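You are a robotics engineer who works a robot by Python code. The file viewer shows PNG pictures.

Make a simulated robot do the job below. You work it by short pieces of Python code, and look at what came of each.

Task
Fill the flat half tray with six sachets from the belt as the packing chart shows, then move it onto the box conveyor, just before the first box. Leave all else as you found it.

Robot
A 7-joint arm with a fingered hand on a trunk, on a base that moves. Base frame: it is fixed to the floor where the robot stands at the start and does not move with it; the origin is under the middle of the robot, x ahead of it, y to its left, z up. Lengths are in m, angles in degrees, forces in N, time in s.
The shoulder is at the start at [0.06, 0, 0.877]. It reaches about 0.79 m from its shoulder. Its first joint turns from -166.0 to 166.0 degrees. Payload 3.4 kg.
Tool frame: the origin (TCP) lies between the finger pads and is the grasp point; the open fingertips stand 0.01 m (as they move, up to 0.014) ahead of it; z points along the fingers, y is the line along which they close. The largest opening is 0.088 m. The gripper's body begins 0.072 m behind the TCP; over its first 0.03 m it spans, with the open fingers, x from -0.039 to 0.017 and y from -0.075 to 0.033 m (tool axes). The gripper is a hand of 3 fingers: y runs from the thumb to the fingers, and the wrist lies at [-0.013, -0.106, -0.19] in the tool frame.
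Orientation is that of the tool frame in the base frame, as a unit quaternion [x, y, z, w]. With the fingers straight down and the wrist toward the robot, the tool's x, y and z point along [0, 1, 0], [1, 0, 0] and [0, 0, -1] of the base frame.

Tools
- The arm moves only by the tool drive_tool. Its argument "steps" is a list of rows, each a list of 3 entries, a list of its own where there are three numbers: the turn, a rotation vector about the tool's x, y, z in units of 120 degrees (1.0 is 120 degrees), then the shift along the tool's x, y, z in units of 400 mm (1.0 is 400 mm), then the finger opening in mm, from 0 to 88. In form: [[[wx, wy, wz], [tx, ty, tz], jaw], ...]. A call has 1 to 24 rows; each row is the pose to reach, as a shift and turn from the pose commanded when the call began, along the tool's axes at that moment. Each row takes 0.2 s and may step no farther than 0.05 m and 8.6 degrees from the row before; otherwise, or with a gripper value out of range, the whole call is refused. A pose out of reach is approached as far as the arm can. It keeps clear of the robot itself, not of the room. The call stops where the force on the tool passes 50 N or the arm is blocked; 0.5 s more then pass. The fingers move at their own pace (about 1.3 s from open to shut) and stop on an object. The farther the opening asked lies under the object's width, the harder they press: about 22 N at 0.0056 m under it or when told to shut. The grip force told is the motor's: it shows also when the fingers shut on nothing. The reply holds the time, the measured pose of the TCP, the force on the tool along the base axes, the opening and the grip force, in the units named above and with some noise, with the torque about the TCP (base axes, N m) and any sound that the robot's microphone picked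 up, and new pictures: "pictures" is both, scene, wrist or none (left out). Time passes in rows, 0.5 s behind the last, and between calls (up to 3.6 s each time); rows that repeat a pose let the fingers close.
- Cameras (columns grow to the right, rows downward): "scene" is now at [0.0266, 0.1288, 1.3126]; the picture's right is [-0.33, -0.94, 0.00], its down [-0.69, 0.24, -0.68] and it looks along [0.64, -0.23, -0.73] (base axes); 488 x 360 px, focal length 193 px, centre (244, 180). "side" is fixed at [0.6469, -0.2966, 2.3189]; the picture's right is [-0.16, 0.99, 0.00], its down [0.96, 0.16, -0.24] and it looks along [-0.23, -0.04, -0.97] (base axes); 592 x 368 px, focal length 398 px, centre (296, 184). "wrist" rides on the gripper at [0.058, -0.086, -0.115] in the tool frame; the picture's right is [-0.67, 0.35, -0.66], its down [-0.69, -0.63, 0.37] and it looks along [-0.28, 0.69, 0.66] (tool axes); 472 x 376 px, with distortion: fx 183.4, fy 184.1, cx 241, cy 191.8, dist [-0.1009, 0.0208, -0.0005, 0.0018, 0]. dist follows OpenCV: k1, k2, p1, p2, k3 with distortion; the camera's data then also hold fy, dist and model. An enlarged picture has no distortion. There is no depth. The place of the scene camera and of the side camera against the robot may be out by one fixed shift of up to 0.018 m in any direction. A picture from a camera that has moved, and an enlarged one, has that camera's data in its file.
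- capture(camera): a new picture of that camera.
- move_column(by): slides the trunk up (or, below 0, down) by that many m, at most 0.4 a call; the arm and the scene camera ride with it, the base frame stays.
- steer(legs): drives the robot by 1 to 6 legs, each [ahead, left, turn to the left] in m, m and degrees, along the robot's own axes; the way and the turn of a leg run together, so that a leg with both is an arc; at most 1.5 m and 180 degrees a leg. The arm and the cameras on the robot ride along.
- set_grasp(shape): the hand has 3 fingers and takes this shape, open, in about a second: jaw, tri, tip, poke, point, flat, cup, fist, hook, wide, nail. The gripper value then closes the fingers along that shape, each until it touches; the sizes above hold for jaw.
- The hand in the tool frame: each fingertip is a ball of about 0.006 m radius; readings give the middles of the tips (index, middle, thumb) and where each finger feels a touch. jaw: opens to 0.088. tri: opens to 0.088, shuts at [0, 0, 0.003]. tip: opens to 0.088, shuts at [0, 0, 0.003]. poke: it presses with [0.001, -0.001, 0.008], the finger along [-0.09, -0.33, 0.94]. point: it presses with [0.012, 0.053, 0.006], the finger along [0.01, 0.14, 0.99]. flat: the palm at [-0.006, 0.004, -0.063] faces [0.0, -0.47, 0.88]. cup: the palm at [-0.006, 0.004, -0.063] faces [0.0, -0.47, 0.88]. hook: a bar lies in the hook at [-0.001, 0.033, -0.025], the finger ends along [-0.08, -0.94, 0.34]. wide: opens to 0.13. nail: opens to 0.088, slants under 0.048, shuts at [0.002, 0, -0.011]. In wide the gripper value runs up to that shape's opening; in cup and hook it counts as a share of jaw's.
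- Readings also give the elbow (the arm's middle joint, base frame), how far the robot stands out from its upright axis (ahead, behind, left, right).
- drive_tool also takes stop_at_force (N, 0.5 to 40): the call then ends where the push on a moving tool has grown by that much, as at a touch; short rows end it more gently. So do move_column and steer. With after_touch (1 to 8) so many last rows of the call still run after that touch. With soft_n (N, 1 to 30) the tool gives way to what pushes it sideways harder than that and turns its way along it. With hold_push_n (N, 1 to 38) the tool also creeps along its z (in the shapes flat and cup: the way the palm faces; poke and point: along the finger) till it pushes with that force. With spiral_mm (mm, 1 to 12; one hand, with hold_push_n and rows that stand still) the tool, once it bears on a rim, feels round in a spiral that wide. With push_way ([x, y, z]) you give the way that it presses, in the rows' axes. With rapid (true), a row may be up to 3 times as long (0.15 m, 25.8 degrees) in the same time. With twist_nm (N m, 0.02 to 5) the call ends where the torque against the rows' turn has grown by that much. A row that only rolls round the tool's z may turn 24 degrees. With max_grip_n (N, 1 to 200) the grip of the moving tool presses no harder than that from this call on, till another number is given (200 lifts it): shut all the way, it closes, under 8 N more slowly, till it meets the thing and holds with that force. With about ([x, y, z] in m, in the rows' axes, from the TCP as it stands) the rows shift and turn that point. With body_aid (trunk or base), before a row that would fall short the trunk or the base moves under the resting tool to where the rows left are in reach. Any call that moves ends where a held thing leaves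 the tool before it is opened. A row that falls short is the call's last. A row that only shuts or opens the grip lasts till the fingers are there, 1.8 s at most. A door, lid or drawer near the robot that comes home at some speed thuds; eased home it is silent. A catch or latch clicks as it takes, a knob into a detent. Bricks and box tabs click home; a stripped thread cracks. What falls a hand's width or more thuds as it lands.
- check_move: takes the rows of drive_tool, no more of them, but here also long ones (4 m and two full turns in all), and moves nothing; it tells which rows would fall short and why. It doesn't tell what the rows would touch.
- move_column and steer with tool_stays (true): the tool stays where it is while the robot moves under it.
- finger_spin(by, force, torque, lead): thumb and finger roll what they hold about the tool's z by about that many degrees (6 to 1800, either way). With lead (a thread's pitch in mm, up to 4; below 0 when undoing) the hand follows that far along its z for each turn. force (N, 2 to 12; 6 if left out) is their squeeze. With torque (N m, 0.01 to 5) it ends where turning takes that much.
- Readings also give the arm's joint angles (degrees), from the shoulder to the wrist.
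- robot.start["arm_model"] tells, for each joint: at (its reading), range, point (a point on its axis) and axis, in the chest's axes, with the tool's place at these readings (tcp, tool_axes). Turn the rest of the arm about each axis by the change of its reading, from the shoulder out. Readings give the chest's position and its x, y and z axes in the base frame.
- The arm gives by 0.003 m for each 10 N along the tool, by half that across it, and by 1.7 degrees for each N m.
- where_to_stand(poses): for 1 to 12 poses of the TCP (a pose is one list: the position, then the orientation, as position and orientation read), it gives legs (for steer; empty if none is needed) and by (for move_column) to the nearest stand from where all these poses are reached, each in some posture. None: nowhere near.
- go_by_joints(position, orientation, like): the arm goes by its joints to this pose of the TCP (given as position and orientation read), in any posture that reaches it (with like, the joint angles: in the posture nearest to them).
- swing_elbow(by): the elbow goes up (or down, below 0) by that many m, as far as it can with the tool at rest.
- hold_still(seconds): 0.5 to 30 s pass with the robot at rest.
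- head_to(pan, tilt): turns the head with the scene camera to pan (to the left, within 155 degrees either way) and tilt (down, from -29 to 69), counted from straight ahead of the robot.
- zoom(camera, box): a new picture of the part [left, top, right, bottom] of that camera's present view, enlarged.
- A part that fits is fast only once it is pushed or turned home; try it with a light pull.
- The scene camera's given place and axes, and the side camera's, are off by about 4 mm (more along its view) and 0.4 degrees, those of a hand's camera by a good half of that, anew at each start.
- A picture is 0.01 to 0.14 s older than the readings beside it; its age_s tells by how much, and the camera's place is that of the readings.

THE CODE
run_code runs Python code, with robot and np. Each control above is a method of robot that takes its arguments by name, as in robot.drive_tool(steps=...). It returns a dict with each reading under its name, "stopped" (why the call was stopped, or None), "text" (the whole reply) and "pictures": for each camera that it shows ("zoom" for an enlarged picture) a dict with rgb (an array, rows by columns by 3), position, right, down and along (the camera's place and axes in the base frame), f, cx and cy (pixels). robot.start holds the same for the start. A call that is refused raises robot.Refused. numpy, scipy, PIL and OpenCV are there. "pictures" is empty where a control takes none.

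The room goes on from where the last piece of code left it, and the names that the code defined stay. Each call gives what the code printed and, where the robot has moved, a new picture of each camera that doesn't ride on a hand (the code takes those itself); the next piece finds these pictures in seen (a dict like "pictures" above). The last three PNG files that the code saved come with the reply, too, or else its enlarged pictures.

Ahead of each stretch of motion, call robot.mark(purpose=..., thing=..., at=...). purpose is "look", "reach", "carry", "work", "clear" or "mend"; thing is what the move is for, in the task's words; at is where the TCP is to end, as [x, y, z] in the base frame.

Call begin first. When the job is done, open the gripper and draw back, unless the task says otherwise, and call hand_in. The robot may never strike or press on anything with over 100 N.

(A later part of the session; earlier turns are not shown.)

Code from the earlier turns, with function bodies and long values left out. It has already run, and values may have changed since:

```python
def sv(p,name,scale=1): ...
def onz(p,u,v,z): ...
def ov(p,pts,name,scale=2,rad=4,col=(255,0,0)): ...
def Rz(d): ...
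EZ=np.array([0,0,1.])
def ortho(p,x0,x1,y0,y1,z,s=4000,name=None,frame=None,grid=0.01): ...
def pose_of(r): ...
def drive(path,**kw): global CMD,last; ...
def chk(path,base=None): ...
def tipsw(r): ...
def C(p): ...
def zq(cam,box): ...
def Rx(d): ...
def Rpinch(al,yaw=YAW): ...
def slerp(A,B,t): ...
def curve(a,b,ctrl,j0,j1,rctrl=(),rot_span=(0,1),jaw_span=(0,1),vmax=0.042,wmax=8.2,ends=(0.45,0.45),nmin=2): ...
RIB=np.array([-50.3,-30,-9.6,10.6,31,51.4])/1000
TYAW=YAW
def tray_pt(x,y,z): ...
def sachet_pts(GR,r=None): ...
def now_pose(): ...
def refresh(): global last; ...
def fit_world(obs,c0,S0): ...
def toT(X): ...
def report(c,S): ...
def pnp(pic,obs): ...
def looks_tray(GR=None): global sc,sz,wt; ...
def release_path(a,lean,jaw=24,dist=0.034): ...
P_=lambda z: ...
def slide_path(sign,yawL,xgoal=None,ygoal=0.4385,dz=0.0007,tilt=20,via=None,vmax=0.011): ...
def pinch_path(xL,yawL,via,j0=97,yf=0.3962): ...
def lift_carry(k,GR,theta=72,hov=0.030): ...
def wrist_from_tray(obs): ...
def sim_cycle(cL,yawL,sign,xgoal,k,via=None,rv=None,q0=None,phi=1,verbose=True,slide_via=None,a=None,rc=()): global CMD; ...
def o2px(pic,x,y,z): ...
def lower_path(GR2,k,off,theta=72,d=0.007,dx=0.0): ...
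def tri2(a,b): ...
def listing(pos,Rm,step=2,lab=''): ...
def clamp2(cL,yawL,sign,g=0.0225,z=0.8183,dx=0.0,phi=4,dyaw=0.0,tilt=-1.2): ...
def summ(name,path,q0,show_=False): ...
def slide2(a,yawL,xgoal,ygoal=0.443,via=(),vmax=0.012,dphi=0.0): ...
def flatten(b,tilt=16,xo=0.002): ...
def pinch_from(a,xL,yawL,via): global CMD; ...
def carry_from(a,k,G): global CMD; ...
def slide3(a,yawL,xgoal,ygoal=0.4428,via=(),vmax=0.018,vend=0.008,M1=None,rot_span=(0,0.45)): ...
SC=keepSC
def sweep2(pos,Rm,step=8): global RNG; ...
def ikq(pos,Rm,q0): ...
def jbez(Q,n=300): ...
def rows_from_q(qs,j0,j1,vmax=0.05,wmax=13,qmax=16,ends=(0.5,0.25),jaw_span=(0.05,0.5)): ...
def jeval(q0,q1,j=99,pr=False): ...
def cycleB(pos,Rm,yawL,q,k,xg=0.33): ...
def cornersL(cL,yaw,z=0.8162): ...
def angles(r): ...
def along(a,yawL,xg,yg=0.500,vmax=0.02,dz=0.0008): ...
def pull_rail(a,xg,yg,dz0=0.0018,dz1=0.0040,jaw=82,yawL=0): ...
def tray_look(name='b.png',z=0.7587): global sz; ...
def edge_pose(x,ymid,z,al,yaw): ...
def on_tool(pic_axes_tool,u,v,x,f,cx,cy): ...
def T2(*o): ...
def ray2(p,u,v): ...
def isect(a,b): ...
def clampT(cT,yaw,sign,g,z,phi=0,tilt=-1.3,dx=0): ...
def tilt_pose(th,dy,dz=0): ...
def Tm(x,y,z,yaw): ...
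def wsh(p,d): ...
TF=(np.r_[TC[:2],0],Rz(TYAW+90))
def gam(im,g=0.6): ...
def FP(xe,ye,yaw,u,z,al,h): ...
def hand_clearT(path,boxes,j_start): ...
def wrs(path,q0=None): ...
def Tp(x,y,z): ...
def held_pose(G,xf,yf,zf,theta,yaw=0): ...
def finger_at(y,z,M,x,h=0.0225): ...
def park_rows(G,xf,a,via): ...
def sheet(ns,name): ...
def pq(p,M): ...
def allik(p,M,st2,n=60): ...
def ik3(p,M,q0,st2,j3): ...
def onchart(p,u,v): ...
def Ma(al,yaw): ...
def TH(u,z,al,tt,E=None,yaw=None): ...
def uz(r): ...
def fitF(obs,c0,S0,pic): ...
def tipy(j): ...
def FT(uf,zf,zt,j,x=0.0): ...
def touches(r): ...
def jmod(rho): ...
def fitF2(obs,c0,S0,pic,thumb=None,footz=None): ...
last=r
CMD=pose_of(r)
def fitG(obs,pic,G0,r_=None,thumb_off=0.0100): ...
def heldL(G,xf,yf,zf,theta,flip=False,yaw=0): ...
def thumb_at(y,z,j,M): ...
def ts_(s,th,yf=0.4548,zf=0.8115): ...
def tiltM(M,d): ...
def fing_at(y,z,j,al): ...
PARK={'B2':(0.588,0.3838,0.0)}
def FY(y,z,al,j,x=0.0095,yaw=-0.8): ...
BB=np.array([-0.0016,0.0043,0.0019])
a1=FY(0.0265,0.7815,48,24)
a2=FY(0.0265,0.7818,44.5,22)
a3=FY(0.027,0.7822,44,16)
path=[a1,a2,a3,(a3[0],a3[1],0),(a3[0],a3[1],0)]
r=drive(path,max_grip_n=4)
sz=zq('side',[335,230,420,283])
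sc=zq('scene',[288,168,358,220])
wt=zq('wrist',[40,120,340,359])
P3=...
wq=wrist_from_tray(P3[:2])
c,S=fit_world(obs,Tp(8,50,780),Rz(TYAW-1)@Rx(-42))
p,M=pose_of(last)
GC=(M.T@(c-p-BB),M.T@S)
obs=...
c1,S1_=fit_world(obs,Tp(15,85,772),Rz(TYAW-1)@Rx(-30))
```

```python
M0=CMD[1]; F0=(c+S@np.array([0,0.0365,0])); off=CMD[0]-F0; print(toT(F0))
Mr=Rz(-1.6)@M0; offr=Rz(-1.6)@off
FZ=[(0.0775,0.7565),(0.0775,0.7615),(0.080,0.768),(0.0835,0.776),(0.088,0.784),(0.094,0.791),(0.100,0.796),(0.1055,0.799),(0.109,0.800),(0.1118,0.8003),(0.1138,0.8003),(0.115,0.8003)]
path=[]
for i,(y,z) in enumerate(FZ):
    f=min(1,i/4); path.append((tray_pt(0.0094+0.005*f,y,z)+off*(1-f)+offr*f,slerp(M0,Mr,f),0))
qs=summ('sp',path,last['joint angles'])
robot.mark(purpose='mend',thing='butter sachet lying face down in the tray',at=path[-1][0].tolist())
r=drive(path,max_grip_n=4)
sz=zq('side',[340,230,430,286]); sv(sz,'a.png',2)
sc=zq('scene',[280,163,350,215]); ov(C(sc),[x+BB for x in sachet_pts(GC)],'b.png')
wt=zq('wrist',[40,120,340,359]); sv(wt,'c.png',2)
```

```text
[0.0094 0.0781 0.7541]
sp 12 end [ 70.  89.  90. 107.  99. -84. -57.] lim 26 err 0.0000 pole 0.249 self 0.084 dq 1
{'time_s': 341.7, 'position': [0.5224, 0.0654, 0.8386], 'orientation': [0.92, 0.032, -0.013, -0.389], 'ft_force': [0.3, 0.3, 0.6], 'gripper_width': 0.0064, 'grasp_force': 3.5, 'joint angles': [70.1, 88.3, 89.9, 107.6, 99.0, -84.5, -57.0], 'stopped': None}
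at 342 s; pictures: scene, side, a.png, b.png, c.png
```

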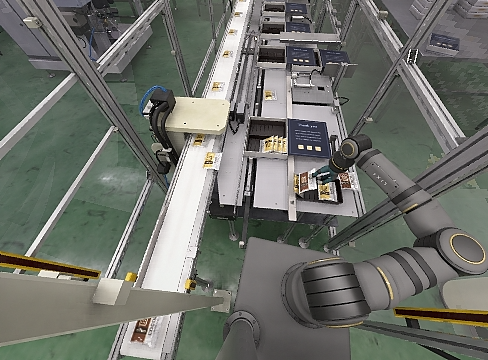

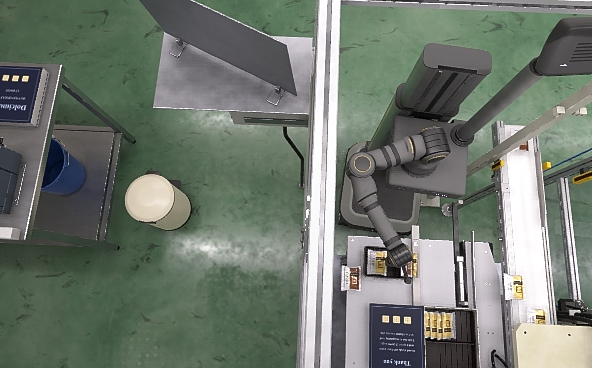

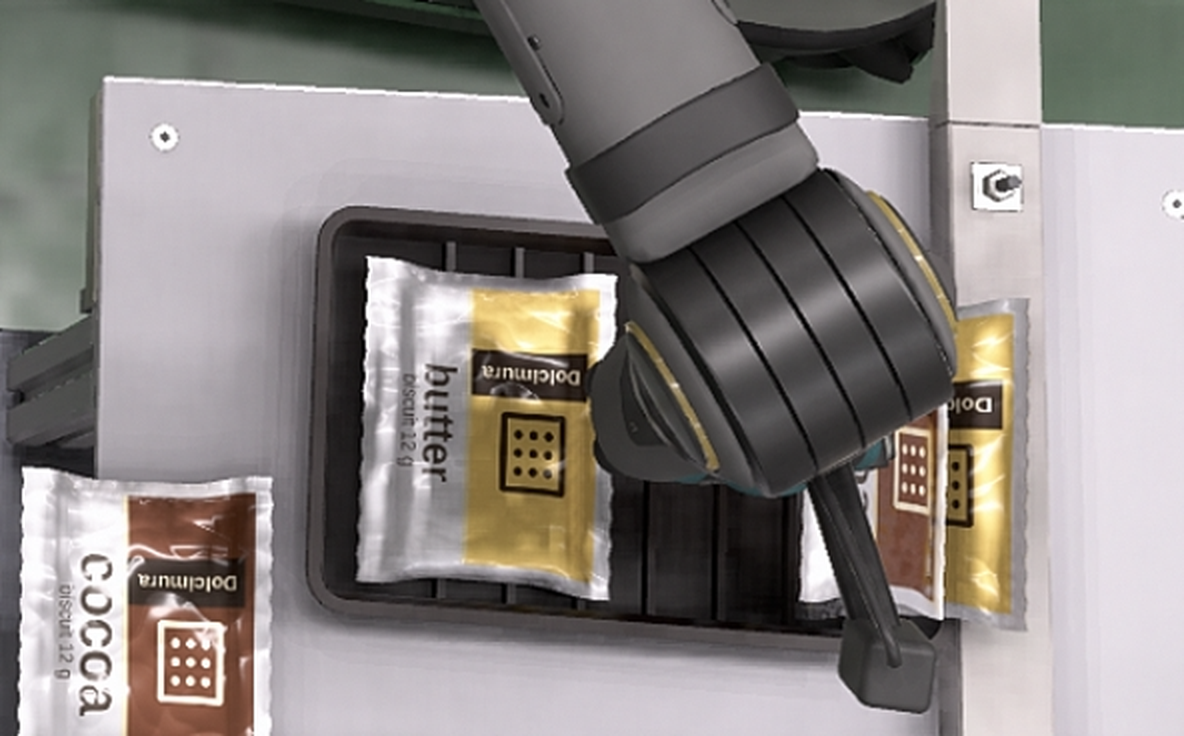

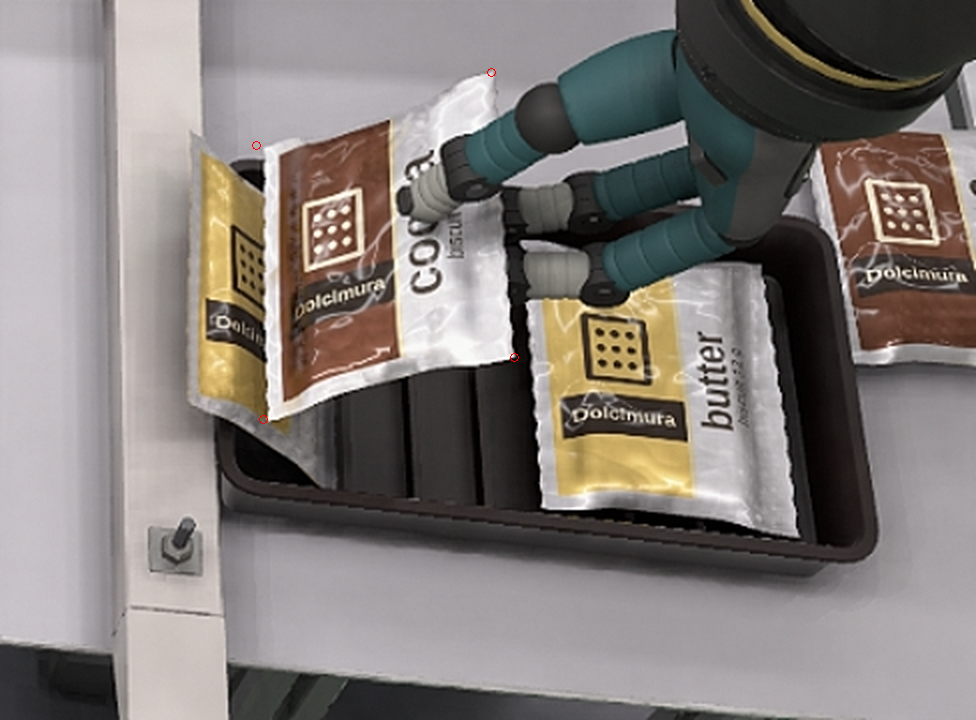

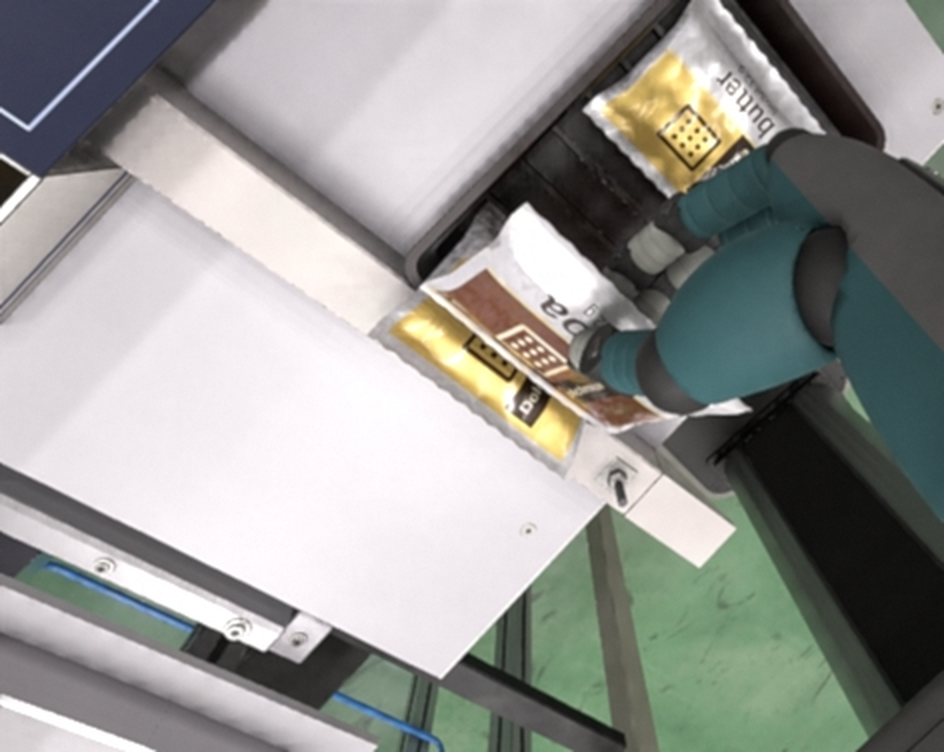

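```python
wq=wsh(wt,BB)
obs=[('c+',sc,265,145),('c-',sc,269,421),('w+',sc,494,72),('w-',sc,513,358),('c+',sz,943,617),('w+',sz,799,602),('c+',wq,418,286),('c-',wq,613,433),('w+',wq,527,202),('w-',wq,753,408)]
c,S=fit_world(obs,Tp(14,87,824),Rz(TYAW-1)@Rx(-42)); report(c,S)
p,M=pose_of(last); GC=(M.T@(c-p-BB),M.T@S); print(GC)
st=held_pose(GC,-0.0255,-0.0790,0.7555,43); M=st[1]
f0=toT(st[0]+BB+M@np.array([-0.002,0.009,0.003])); fx=f0[0]; print('finger',(f0*1000).round(1),'alpha',np.degrees(np.arcsin(-M[2,2])).round(1))
go=curve(CMD,st,[CMD[0]+[-0.01,-0.12,0.012],st[0]+[0,-0.012,0.07]],0,0,vmax=0.03,wmax=5,ends=(0.4,0.2))
for w in go: print([(toT(w[0]+BB+w[1]@(GC[0]+GC[1]@np.array(SC[k])))*1000).round(0) for k in ('c+','c-')])
summ('go',go,last['joint angles']); wrs(go)
```

```text
res [-0.3  1.   0.1  0.1  0.2 -0.4  0.8 -0.4  0.6  0.9  1.  -0.5  1.4  0.1 -1.9 -0.1  0.6 -0.3  0.4 -0.3]
c+ [ 61.2 112.3 801.9]
c- [-31.7 114.9 800.7]
w+ [ 59.1  59.5 852.3]
w- [-33.8  62.1 851. ]
tilt 43.6
(array([-0.0024, -0.0002,  0.0203]), array([[ 0.9998, -0.0014, -0.0182],
       [-0.0182, -0.0094, -0.9998],
       [ 0.0013,  1.    , -0.0095]]))
finger [ -25.3 -124.6  785.7] alpha 43.5
[array([ 59., 100., 803.]), array([-34., 103., 802.])]
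[array([ 55.,  79., 805.]), array([-38.,  81., 804.])]
[array([ 49.,  51., 808.]), array([-44.,  53., 807.])]
[array([ 43.,  22., 810.]), array([-50.,  24., 809.])]
[array([ 38.,  -6., 811.]), array([-55.,  -4., 810.])]
[array([ 32., -34., 809.]), array([-61., -33., 809.])]
[array([ 26., -61., 801.]), array([-67., -60., 801.])]
[array([ 22., -79., 780.]), array([-71., -78., 780.])]
[array([ 21., -80., 761.]), array([-72., -80., 761.])]
[array([ 21., -79., 756.]), array([-72., -79., 756.])]
go 10 end [ 84.  93.  86.  87.  97. -87. -92.] lim 25 err 0.0000 pole 0.251 self 0.081 dq 5
min wrist y -0.197, elbow y -0.183
at 342 s; pictures: none, as the robot has not moved
```

```python
st=held_pose(GC,-0.0255,-0.0790,0.7550,45); M=st[1]
f0=toT(st[0]+BB+M@np.array([-0.002,0.009,0.003])); fx=f0[0]; print('finger',(f0*1000).round(1))
go=curve(CMD,st,[CMD[0]+[-0.01,-0.13,0.012],st[0]+[0,-0.010,0.08]],0,0,vmax=0.03,wmax=5,ends=(0.4,0.15))
rel=[(st[0],M,0),(*finger_at(-0.1315,0.7790,M,fx),30),(*finger_at(-0.1325,0.7760,M,fx),30)]+[(*finger_at(y,z,Ma(al,0),fx),30) for y,z,al in ((-0.1345,0.770,46.5),(-0.1362,0.762,48),(-0.1372,0.753,49),(-0.1378,0.746,50),(-0.138,0.7425,50))]
wrs(go+rel)
robot.mark(purpose='mend',thing='cocoa sachet',at=st[0].tolist())
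r=drive(go+rel,max_grip_n=4)
print(angles(r),[ (toT(t+BB)*1000).round(1) for t in tipsw(r)])
sz=zq('side',[330,228,425,287]); ortho(sz,-0.17,0.15,-0.13,0.09,0.759,s=4000,frame=TF,grid=0.01,name='b.png')
sc=zq('scene',[280,160,385,237]); sv(sc,'a.png',2)
wt=zq('wrist',[60,90,400,370]); sv(wt,'c.png',2)
```

```text
finger [ -25.3 -123.5  786.7]
min wrist y -0.188, elbow y -0.184
{'time_s': 345.7, 'position': [0.5051, -0.1321, 0.7571], 'orientation': [0.938, 0.053, -0.018, -0.342], 'ft_force': [1.1, 0.3, -0.1], 'gripper_width': 0.0278, 'grasp_force': 0.0, 'joint angles': [83.7, 94.9, 81.3, 90.2, 88.2, -81.3, -89.6], 'stopped': None}
None [array([ -18.2, -135.5,  742.4]), array([ -31.9, -135.4,  743.9]), array([ -23.7, -103.8,  770.2])]
at 346 s; pictures: scene, side, b.png, a.png, c.png
```

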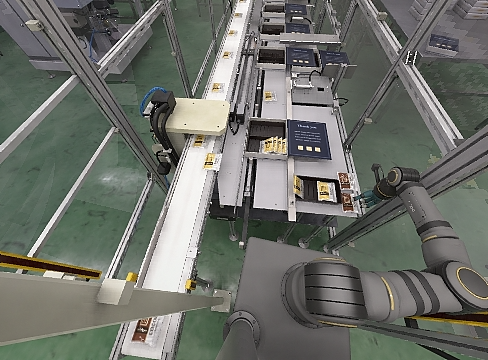

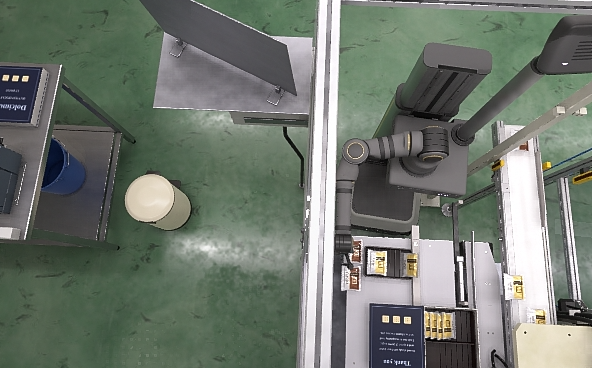

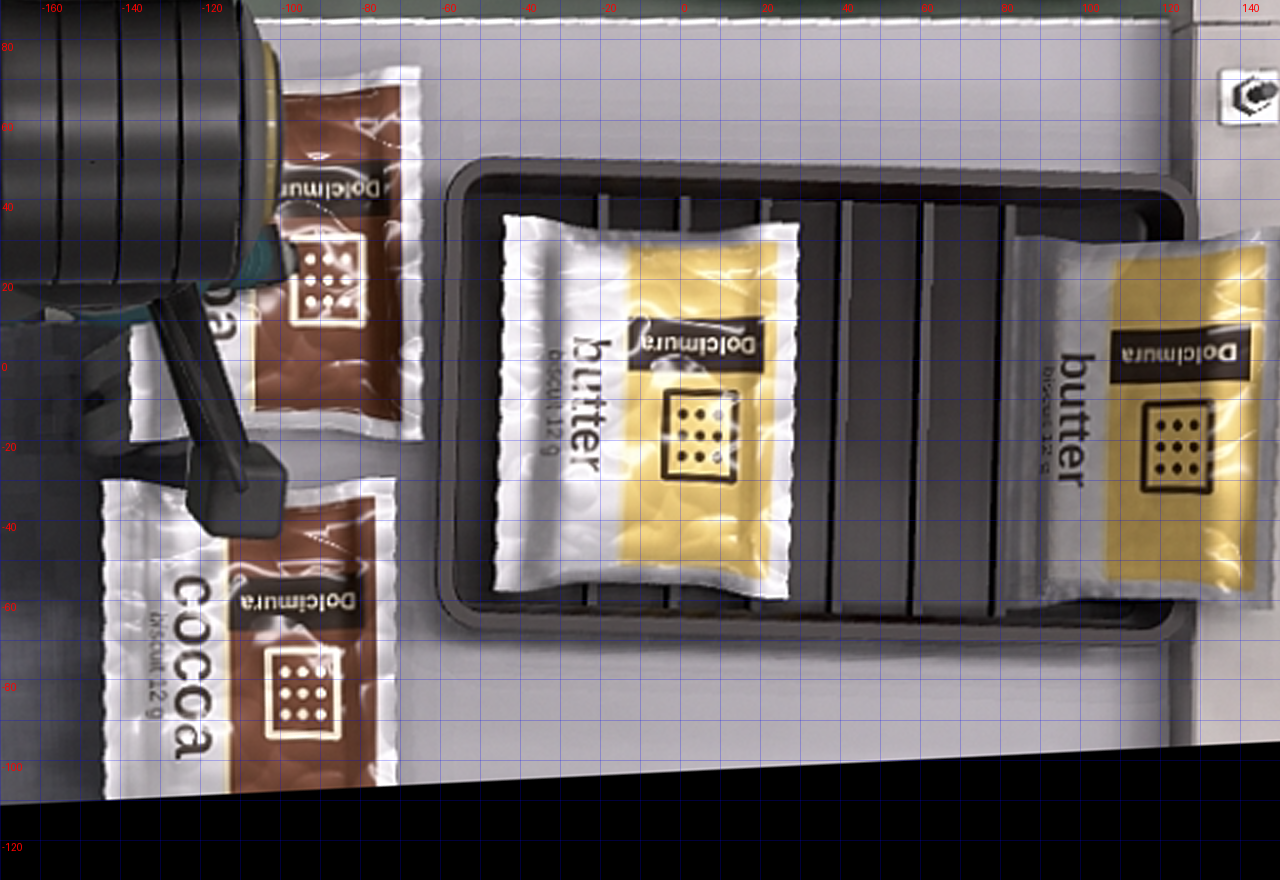

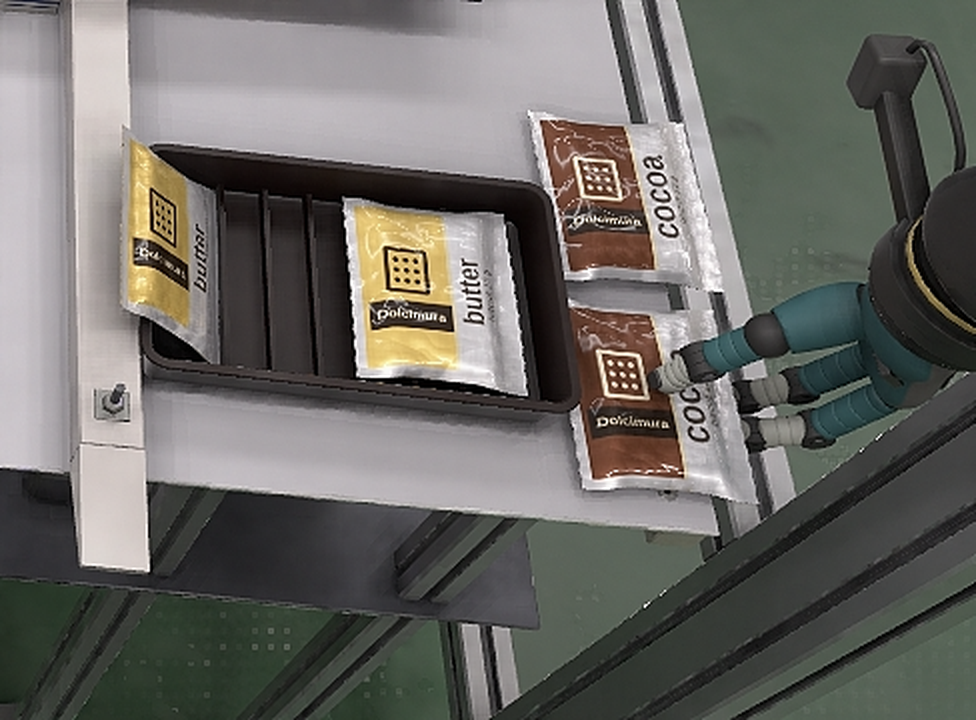

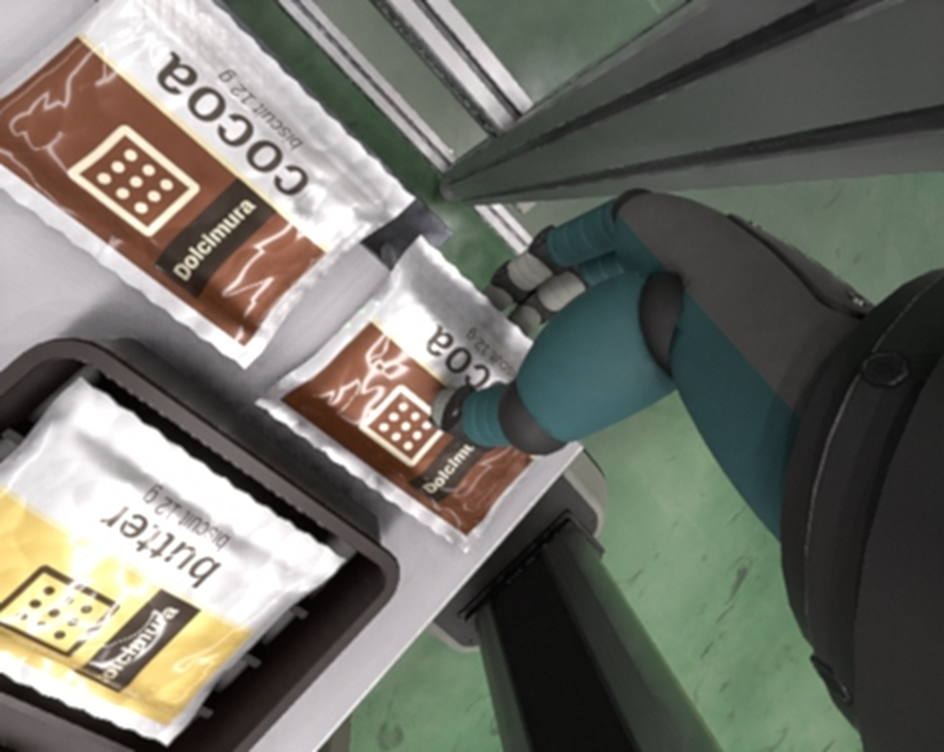

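```python
M=Ma(50,0); fx=-0.0255
def fa(y,z,j,al=50): return (*finger_at(y,z,Ma(al,0),fx,h=(j+12)/2000),j)
g1=[fa(-0.1335,0.7455,28),fa(-0.1318,0.749,24),fa(-0.1315,0.7505,20)]
g1+=[(g1[-1][0],M,14),(g1[-1][0],M,14)]
ey_=Rz(TYAW)@np.array([0,1,0.])
g2=[(g1[-1][0]-ey_*d,M,14) for d in (0.002,0.006,0.010,0.012)]
wrs(g1+g2)
robot.mark(purpose='mend',thing='cocoa sachet',at=g2[-1][0].tolist())
r=drive(g1+g2,max_grip_n=2)
print(angles(r),[ (toT(t+BB)*1000).round(1) for t in tipsw(r)])
sz=zq('side',[330,228,425,287]); ortho(sz,-0.17,0.15,-0.13,0.09,0.759,s=4000,frame=TF,grid=0.01,name='b.png')
sc=zq('scene',[320,175,385,223]); sv(sc,'a.png',2)
```

```text
min wrist y -0.185, elbow y -0.181
{'time_s': 348.4, 'position': [0.5062, -0.1444, 0.7589], 'orientation': [0.938, 0.053, -0.018, -0.342], 'ft_force': [0.3, 0.3, 0.6], 'gripper_width': 0.0159, 'grasp_force': 2.6, 'joint angles': [83.4, 94.4, 81.5, 88.2, 89.0, -81.4, -91.5], 'stopped': None}
[(-60, 0.7526), None, (83, 0.7611)] [array([ -18.5, -142.7,  749. ]), array([ -33.1, -143. ,  749.2]), array([ -23.2, -122.3,  768.6])]
at 348 s; pictures: scene, side, b.png, a.png
```

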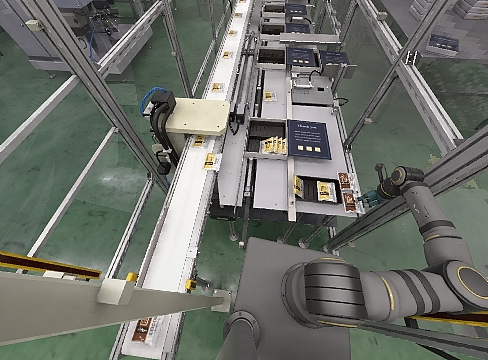

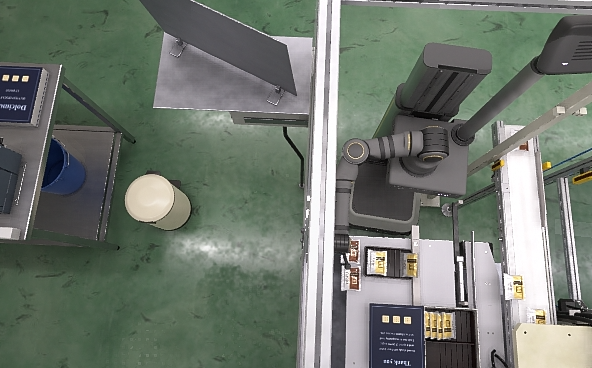

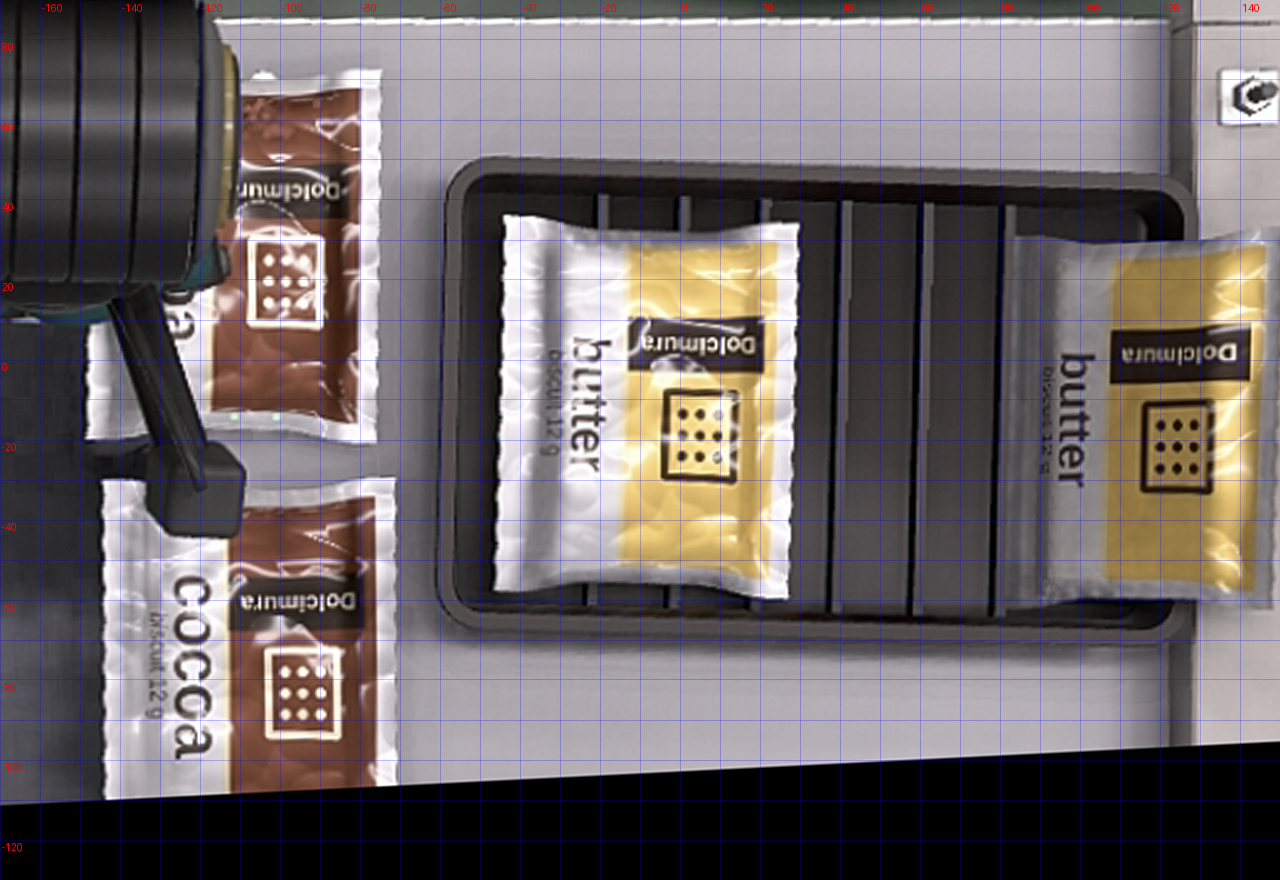

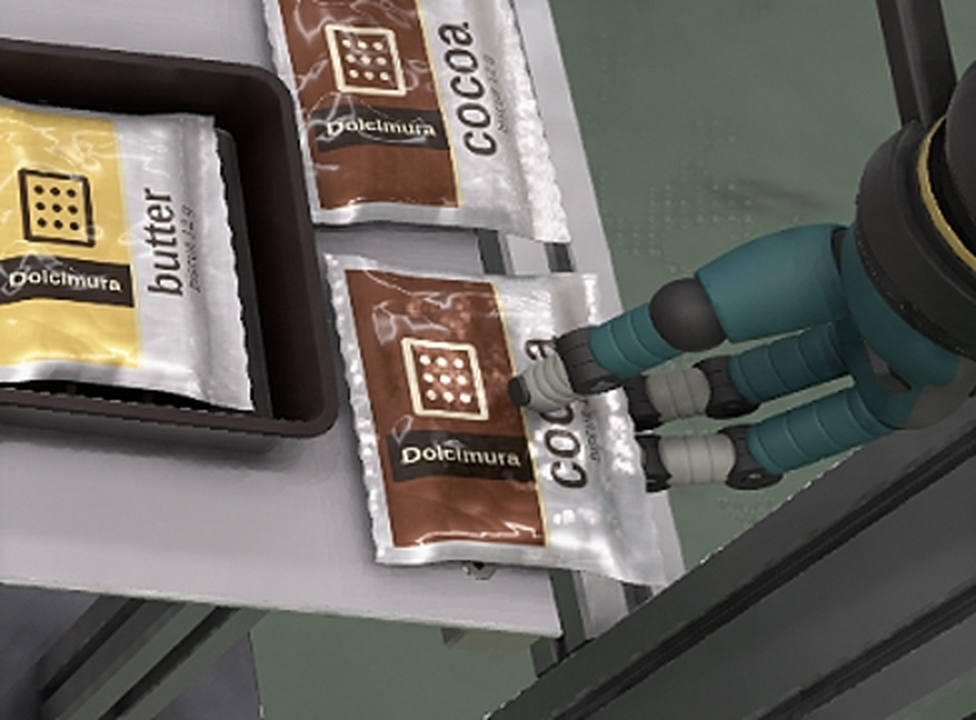

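```python
PARK['C2']=(-0.0263,-0.1483,-0.7); PARK['C3']=(0.076,-0.1440,0.0)
UC=tray_pt(0.0115,0.0296,0); UYAW=TYAW-1.55
def up_(x,y,z): return UC+Rz(UYAW)@[x,y,0]+EZ*z
def toU(X): return Rz(UYAW).T@(np.asarray(X)-UC)
def FU(y,z,al,j,x=0.001,yaw=0.0):
    M=Rpinch(al,UYAW+yaw); h=0.0414-(73-j)*0.0005 if j>45 else (j+11)/2000
    return (up_(x,y,z)-M@np.array([-0.002,h,0.003])-BB,M,j)
out=[fa(-0.1465,0.7455,28),fa(-0.1480,0.7435,30,51),fa(-0.154,0.7445,32,54),fa(-0.1600,0.752,34,58),fa(-0.161,0.768,38,62)]
hv=FU(-0.0735,0.787,85,78)
p2=curve(out[-1][:2],hv[:2],[out[-1][0]+[0,0.0,0.04],hv[0]+[0,-0.02,0.025]],38,78,vmax=0.03,wmax=6,ends=(0.6,0.35))
path=out+p2; summ('p',path,last['joint angles']); wrs(path)
print(hand_clearT(path,[((-0.073,-0.1483,0.753),(0.021,-0.075,0.764))],16)); print(hand_clearT(path,[((-0.047,-0.064,0.752),(0.07,-0.059,0.781))],16))
robot.mark(purpose='mend',thing='butter sachet lying flat in the tray',at=hv[0].tolist())
r=drive(path,max_grip_n=3)
print([ (toU(t+BB)*1000).round(1) for t in tipsw(r)])
def ribU(z=0.7595): return [up_(x,y,z) for y in RIB for x in (-0.0505,0.0505)]
sz=zq('side',[330,228,425,287]); ov(C(sz),ribU(),'a.png')
sc=zq('scene',[288,168,358,220]); ov(C(sc),ribU()+[t+BB for t in tipsw(r)],'b.png')
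wt=zq('wrist',[60,120,360,359]); ov(wsh(wt,BB),ribU(),'c.png')
```

```text
p 12 end [ 58.  81.  76. 110.  71. -97. -42.] lim 18 err 0.0000 pole 0.250 self 0.051 dq 8
min wrist y -0.185, elbow y -0.182
[-3  0  0  4  5 14 23 29 30 28 31 30]
[46 45 48 51 48 44 34 33 25 10  7  8]
{'time_s': 351.2, 'position': [0.5278, -0.0061, 0.7907], 'orientation': [0.998, 0.043, -0.002, -0.043], 'ft_force': [0.0, 1.3, 0.6], 'gripper_width': 0.0788, 'grasp_force': 0.0, 'joint angles': [57.8, 81.4, 75.3, 109.9, 71.3, -96.9, -42.6], 'stopped': None}
[array([  7.7, -73. , 784.3]), array([ -5.7, -72.9, 784.7]), array([  1.6,  17.8, 793.6])]
at 351 s; pictures: scene, side, a.png, b.png, c.png
```

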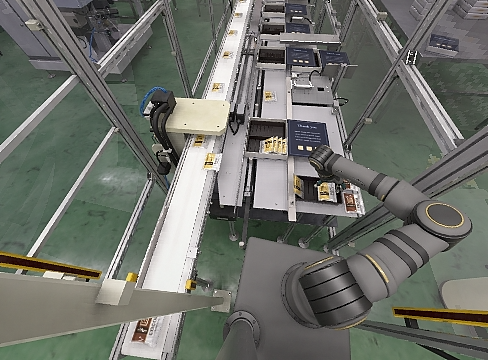

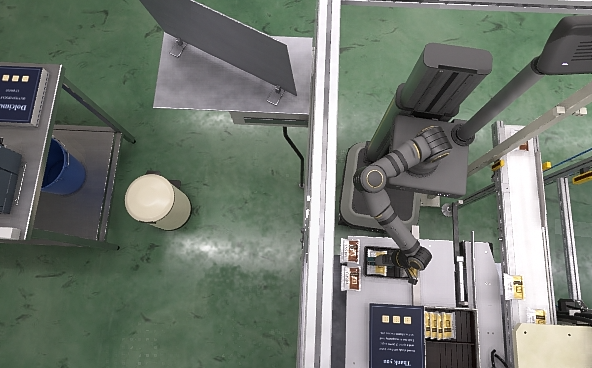

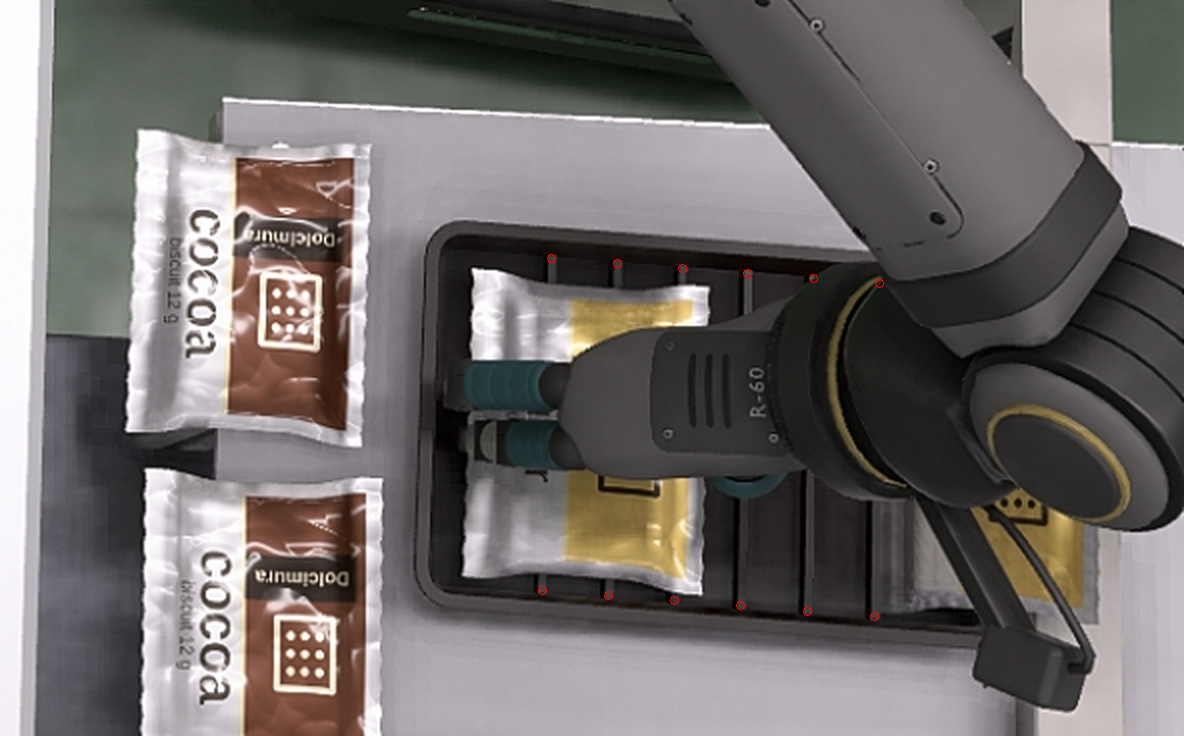

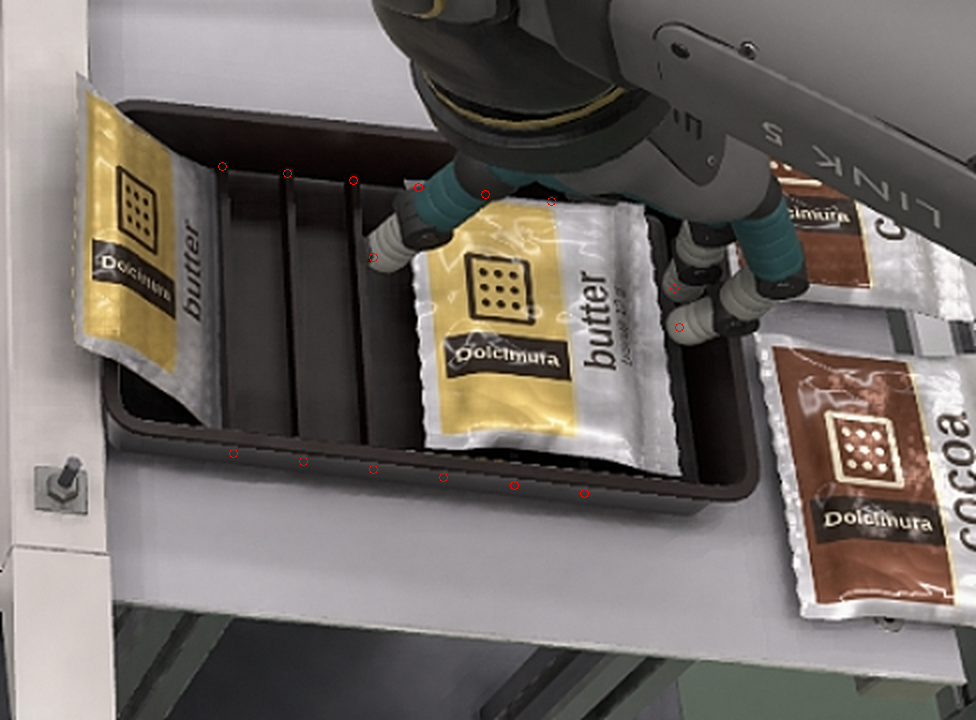

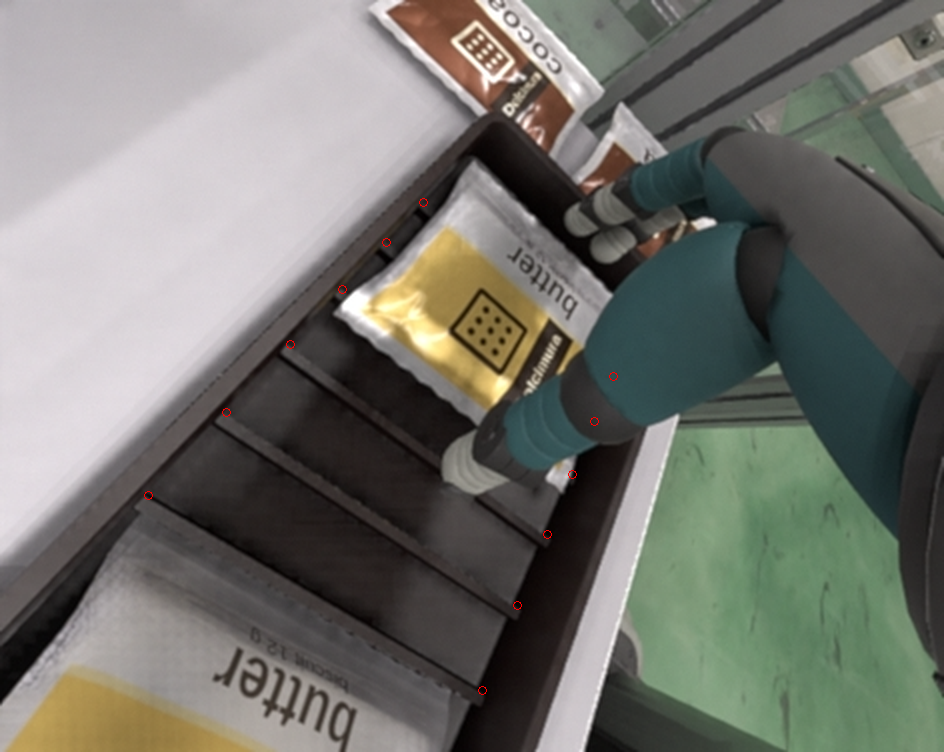

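```python
import inspect
sz=zq('side',[315,205,445,295]); sv(sz,'b.png',2)
wt=zq('wrist',[60,90,360,376]); sv(wt,'c.png',2)
sc=zq('scene',[270,150,385,235]); sv(sc,'a.png',2)
```

```text
at 351 s; pictures: b.png, c.png, a.png
```

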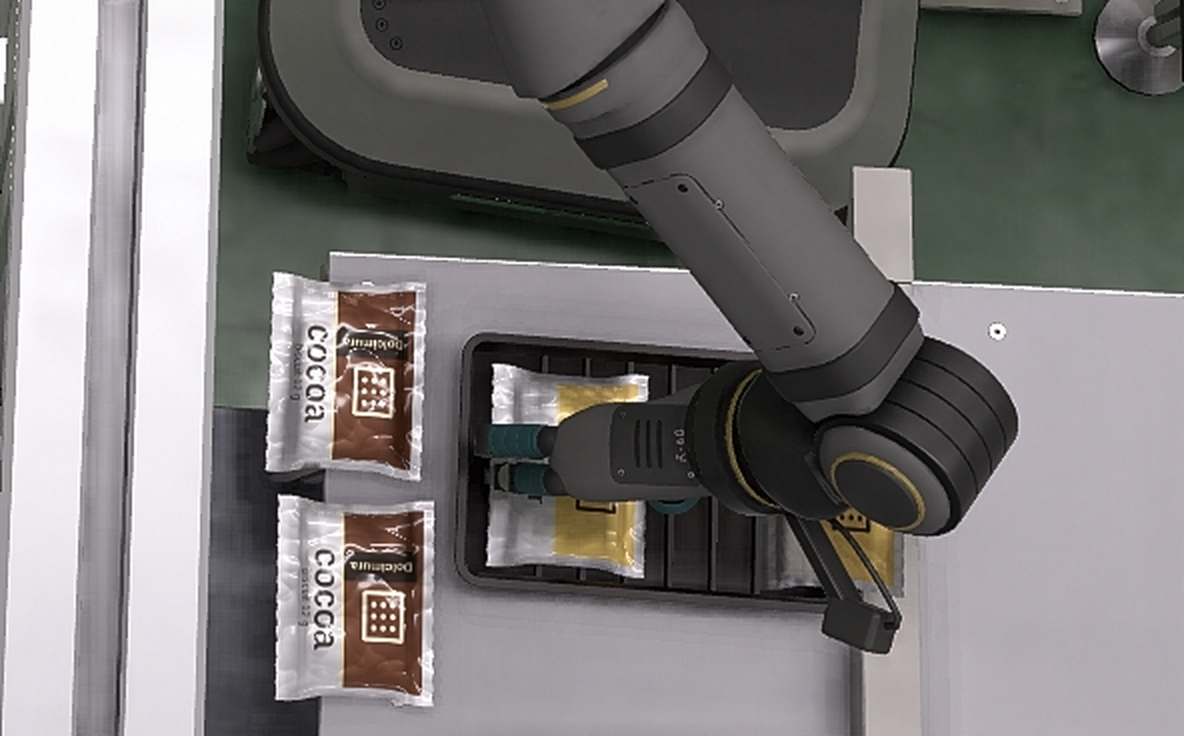

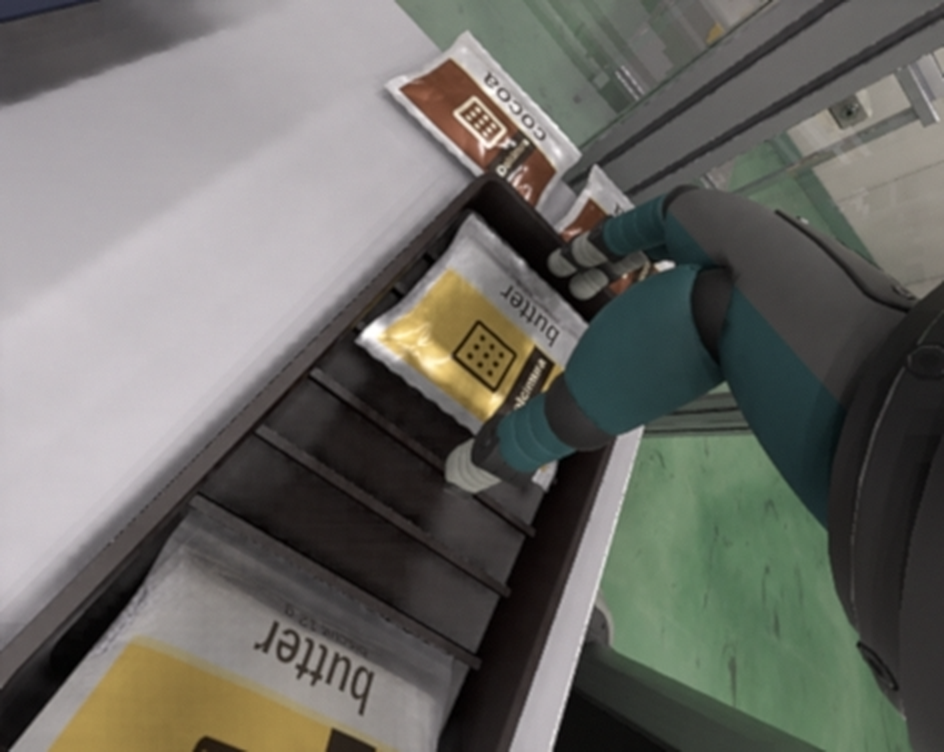

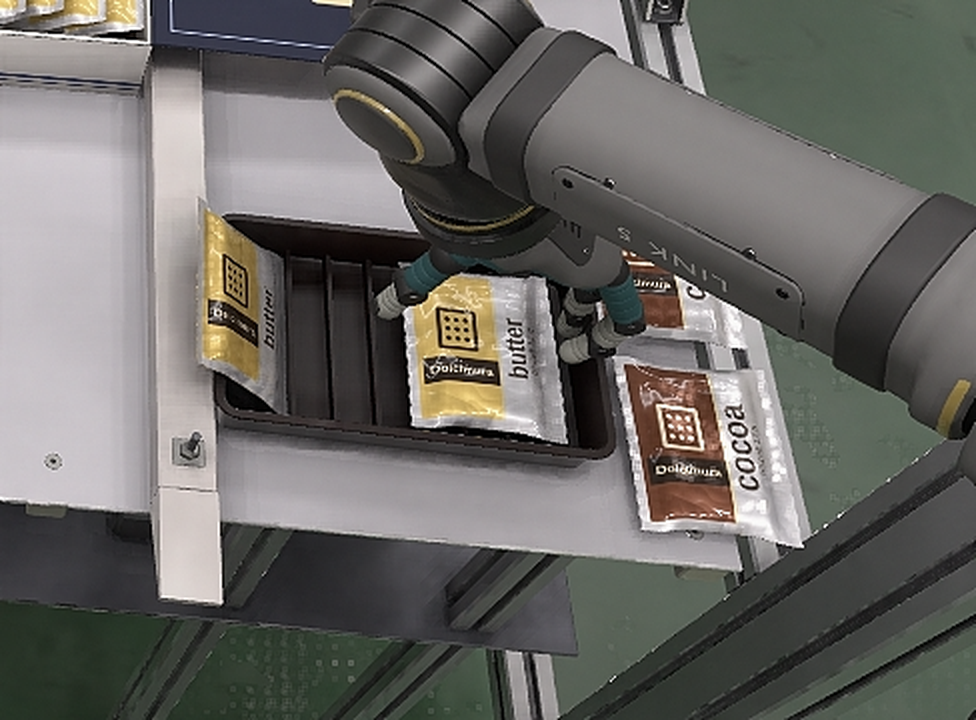

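```python
path=[FU(-0.0730,0.7810,85,78),FU(-0.0722,0.7755,85,78),FU(-0.0705,0.7720,85,78),FU(-0.0670,0.7708,84.5,78),FU(-0.0620,0.7708,83.5,78),FU(-0.0570,0.7712,82.5,78)]
print(chk(path))
robot.mark(purpose='mend',thing='butter sachet lying flat in the tray',at=path[-1][0].tolist())
r=drive(path,stop_at_force=3)
print(touches(r), angles(r))
def tipsU(r=None):
    r=r or last; p,M=pose_of(r); return [(toU(p+M@np.array(t)+BB)*1000).round(1) for t in r['fingertips']]
print(tipsU())
sz=zq('side',[350,230,430,285]); sv(sz,'b.png',2)
wt=zq('wrist',[120,130,320,310]); sv(wt,'c.png',2)
sc=zq('scene',[285,165,360,220]); sv(sc,'a.png',2)
```

```text
every row is in reach
fingertips at the last pose, as now bent (base frame): [[0.536, -0.034, 0.767], [0.522, -0.034, 0.767], [0.523, 0.055, 0.78]]
{'time_s': 352.9, 'position': [0.5256, 0.01, 0.777], 'orientation': [0.997, 0.042, -0.005, -0.065], 'ft_force': [0.4, -0.5, 0.1], 'gripper_width': 0.0791, 'grasp_force': 0.1, 'joint angles': [56.8, 83.6, 75.2, 109.8, 71.6, -96.3, -41.2], 'stopped': None}
[None, None, None] None
[array([  6.8, -56.4, 768.6]), array([ -7.6, -56.3, 769.8]), array([  0.8,  34. , 782. ])]
at 354 s; pictures: scene, side, b.png, c.png, a.png
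```

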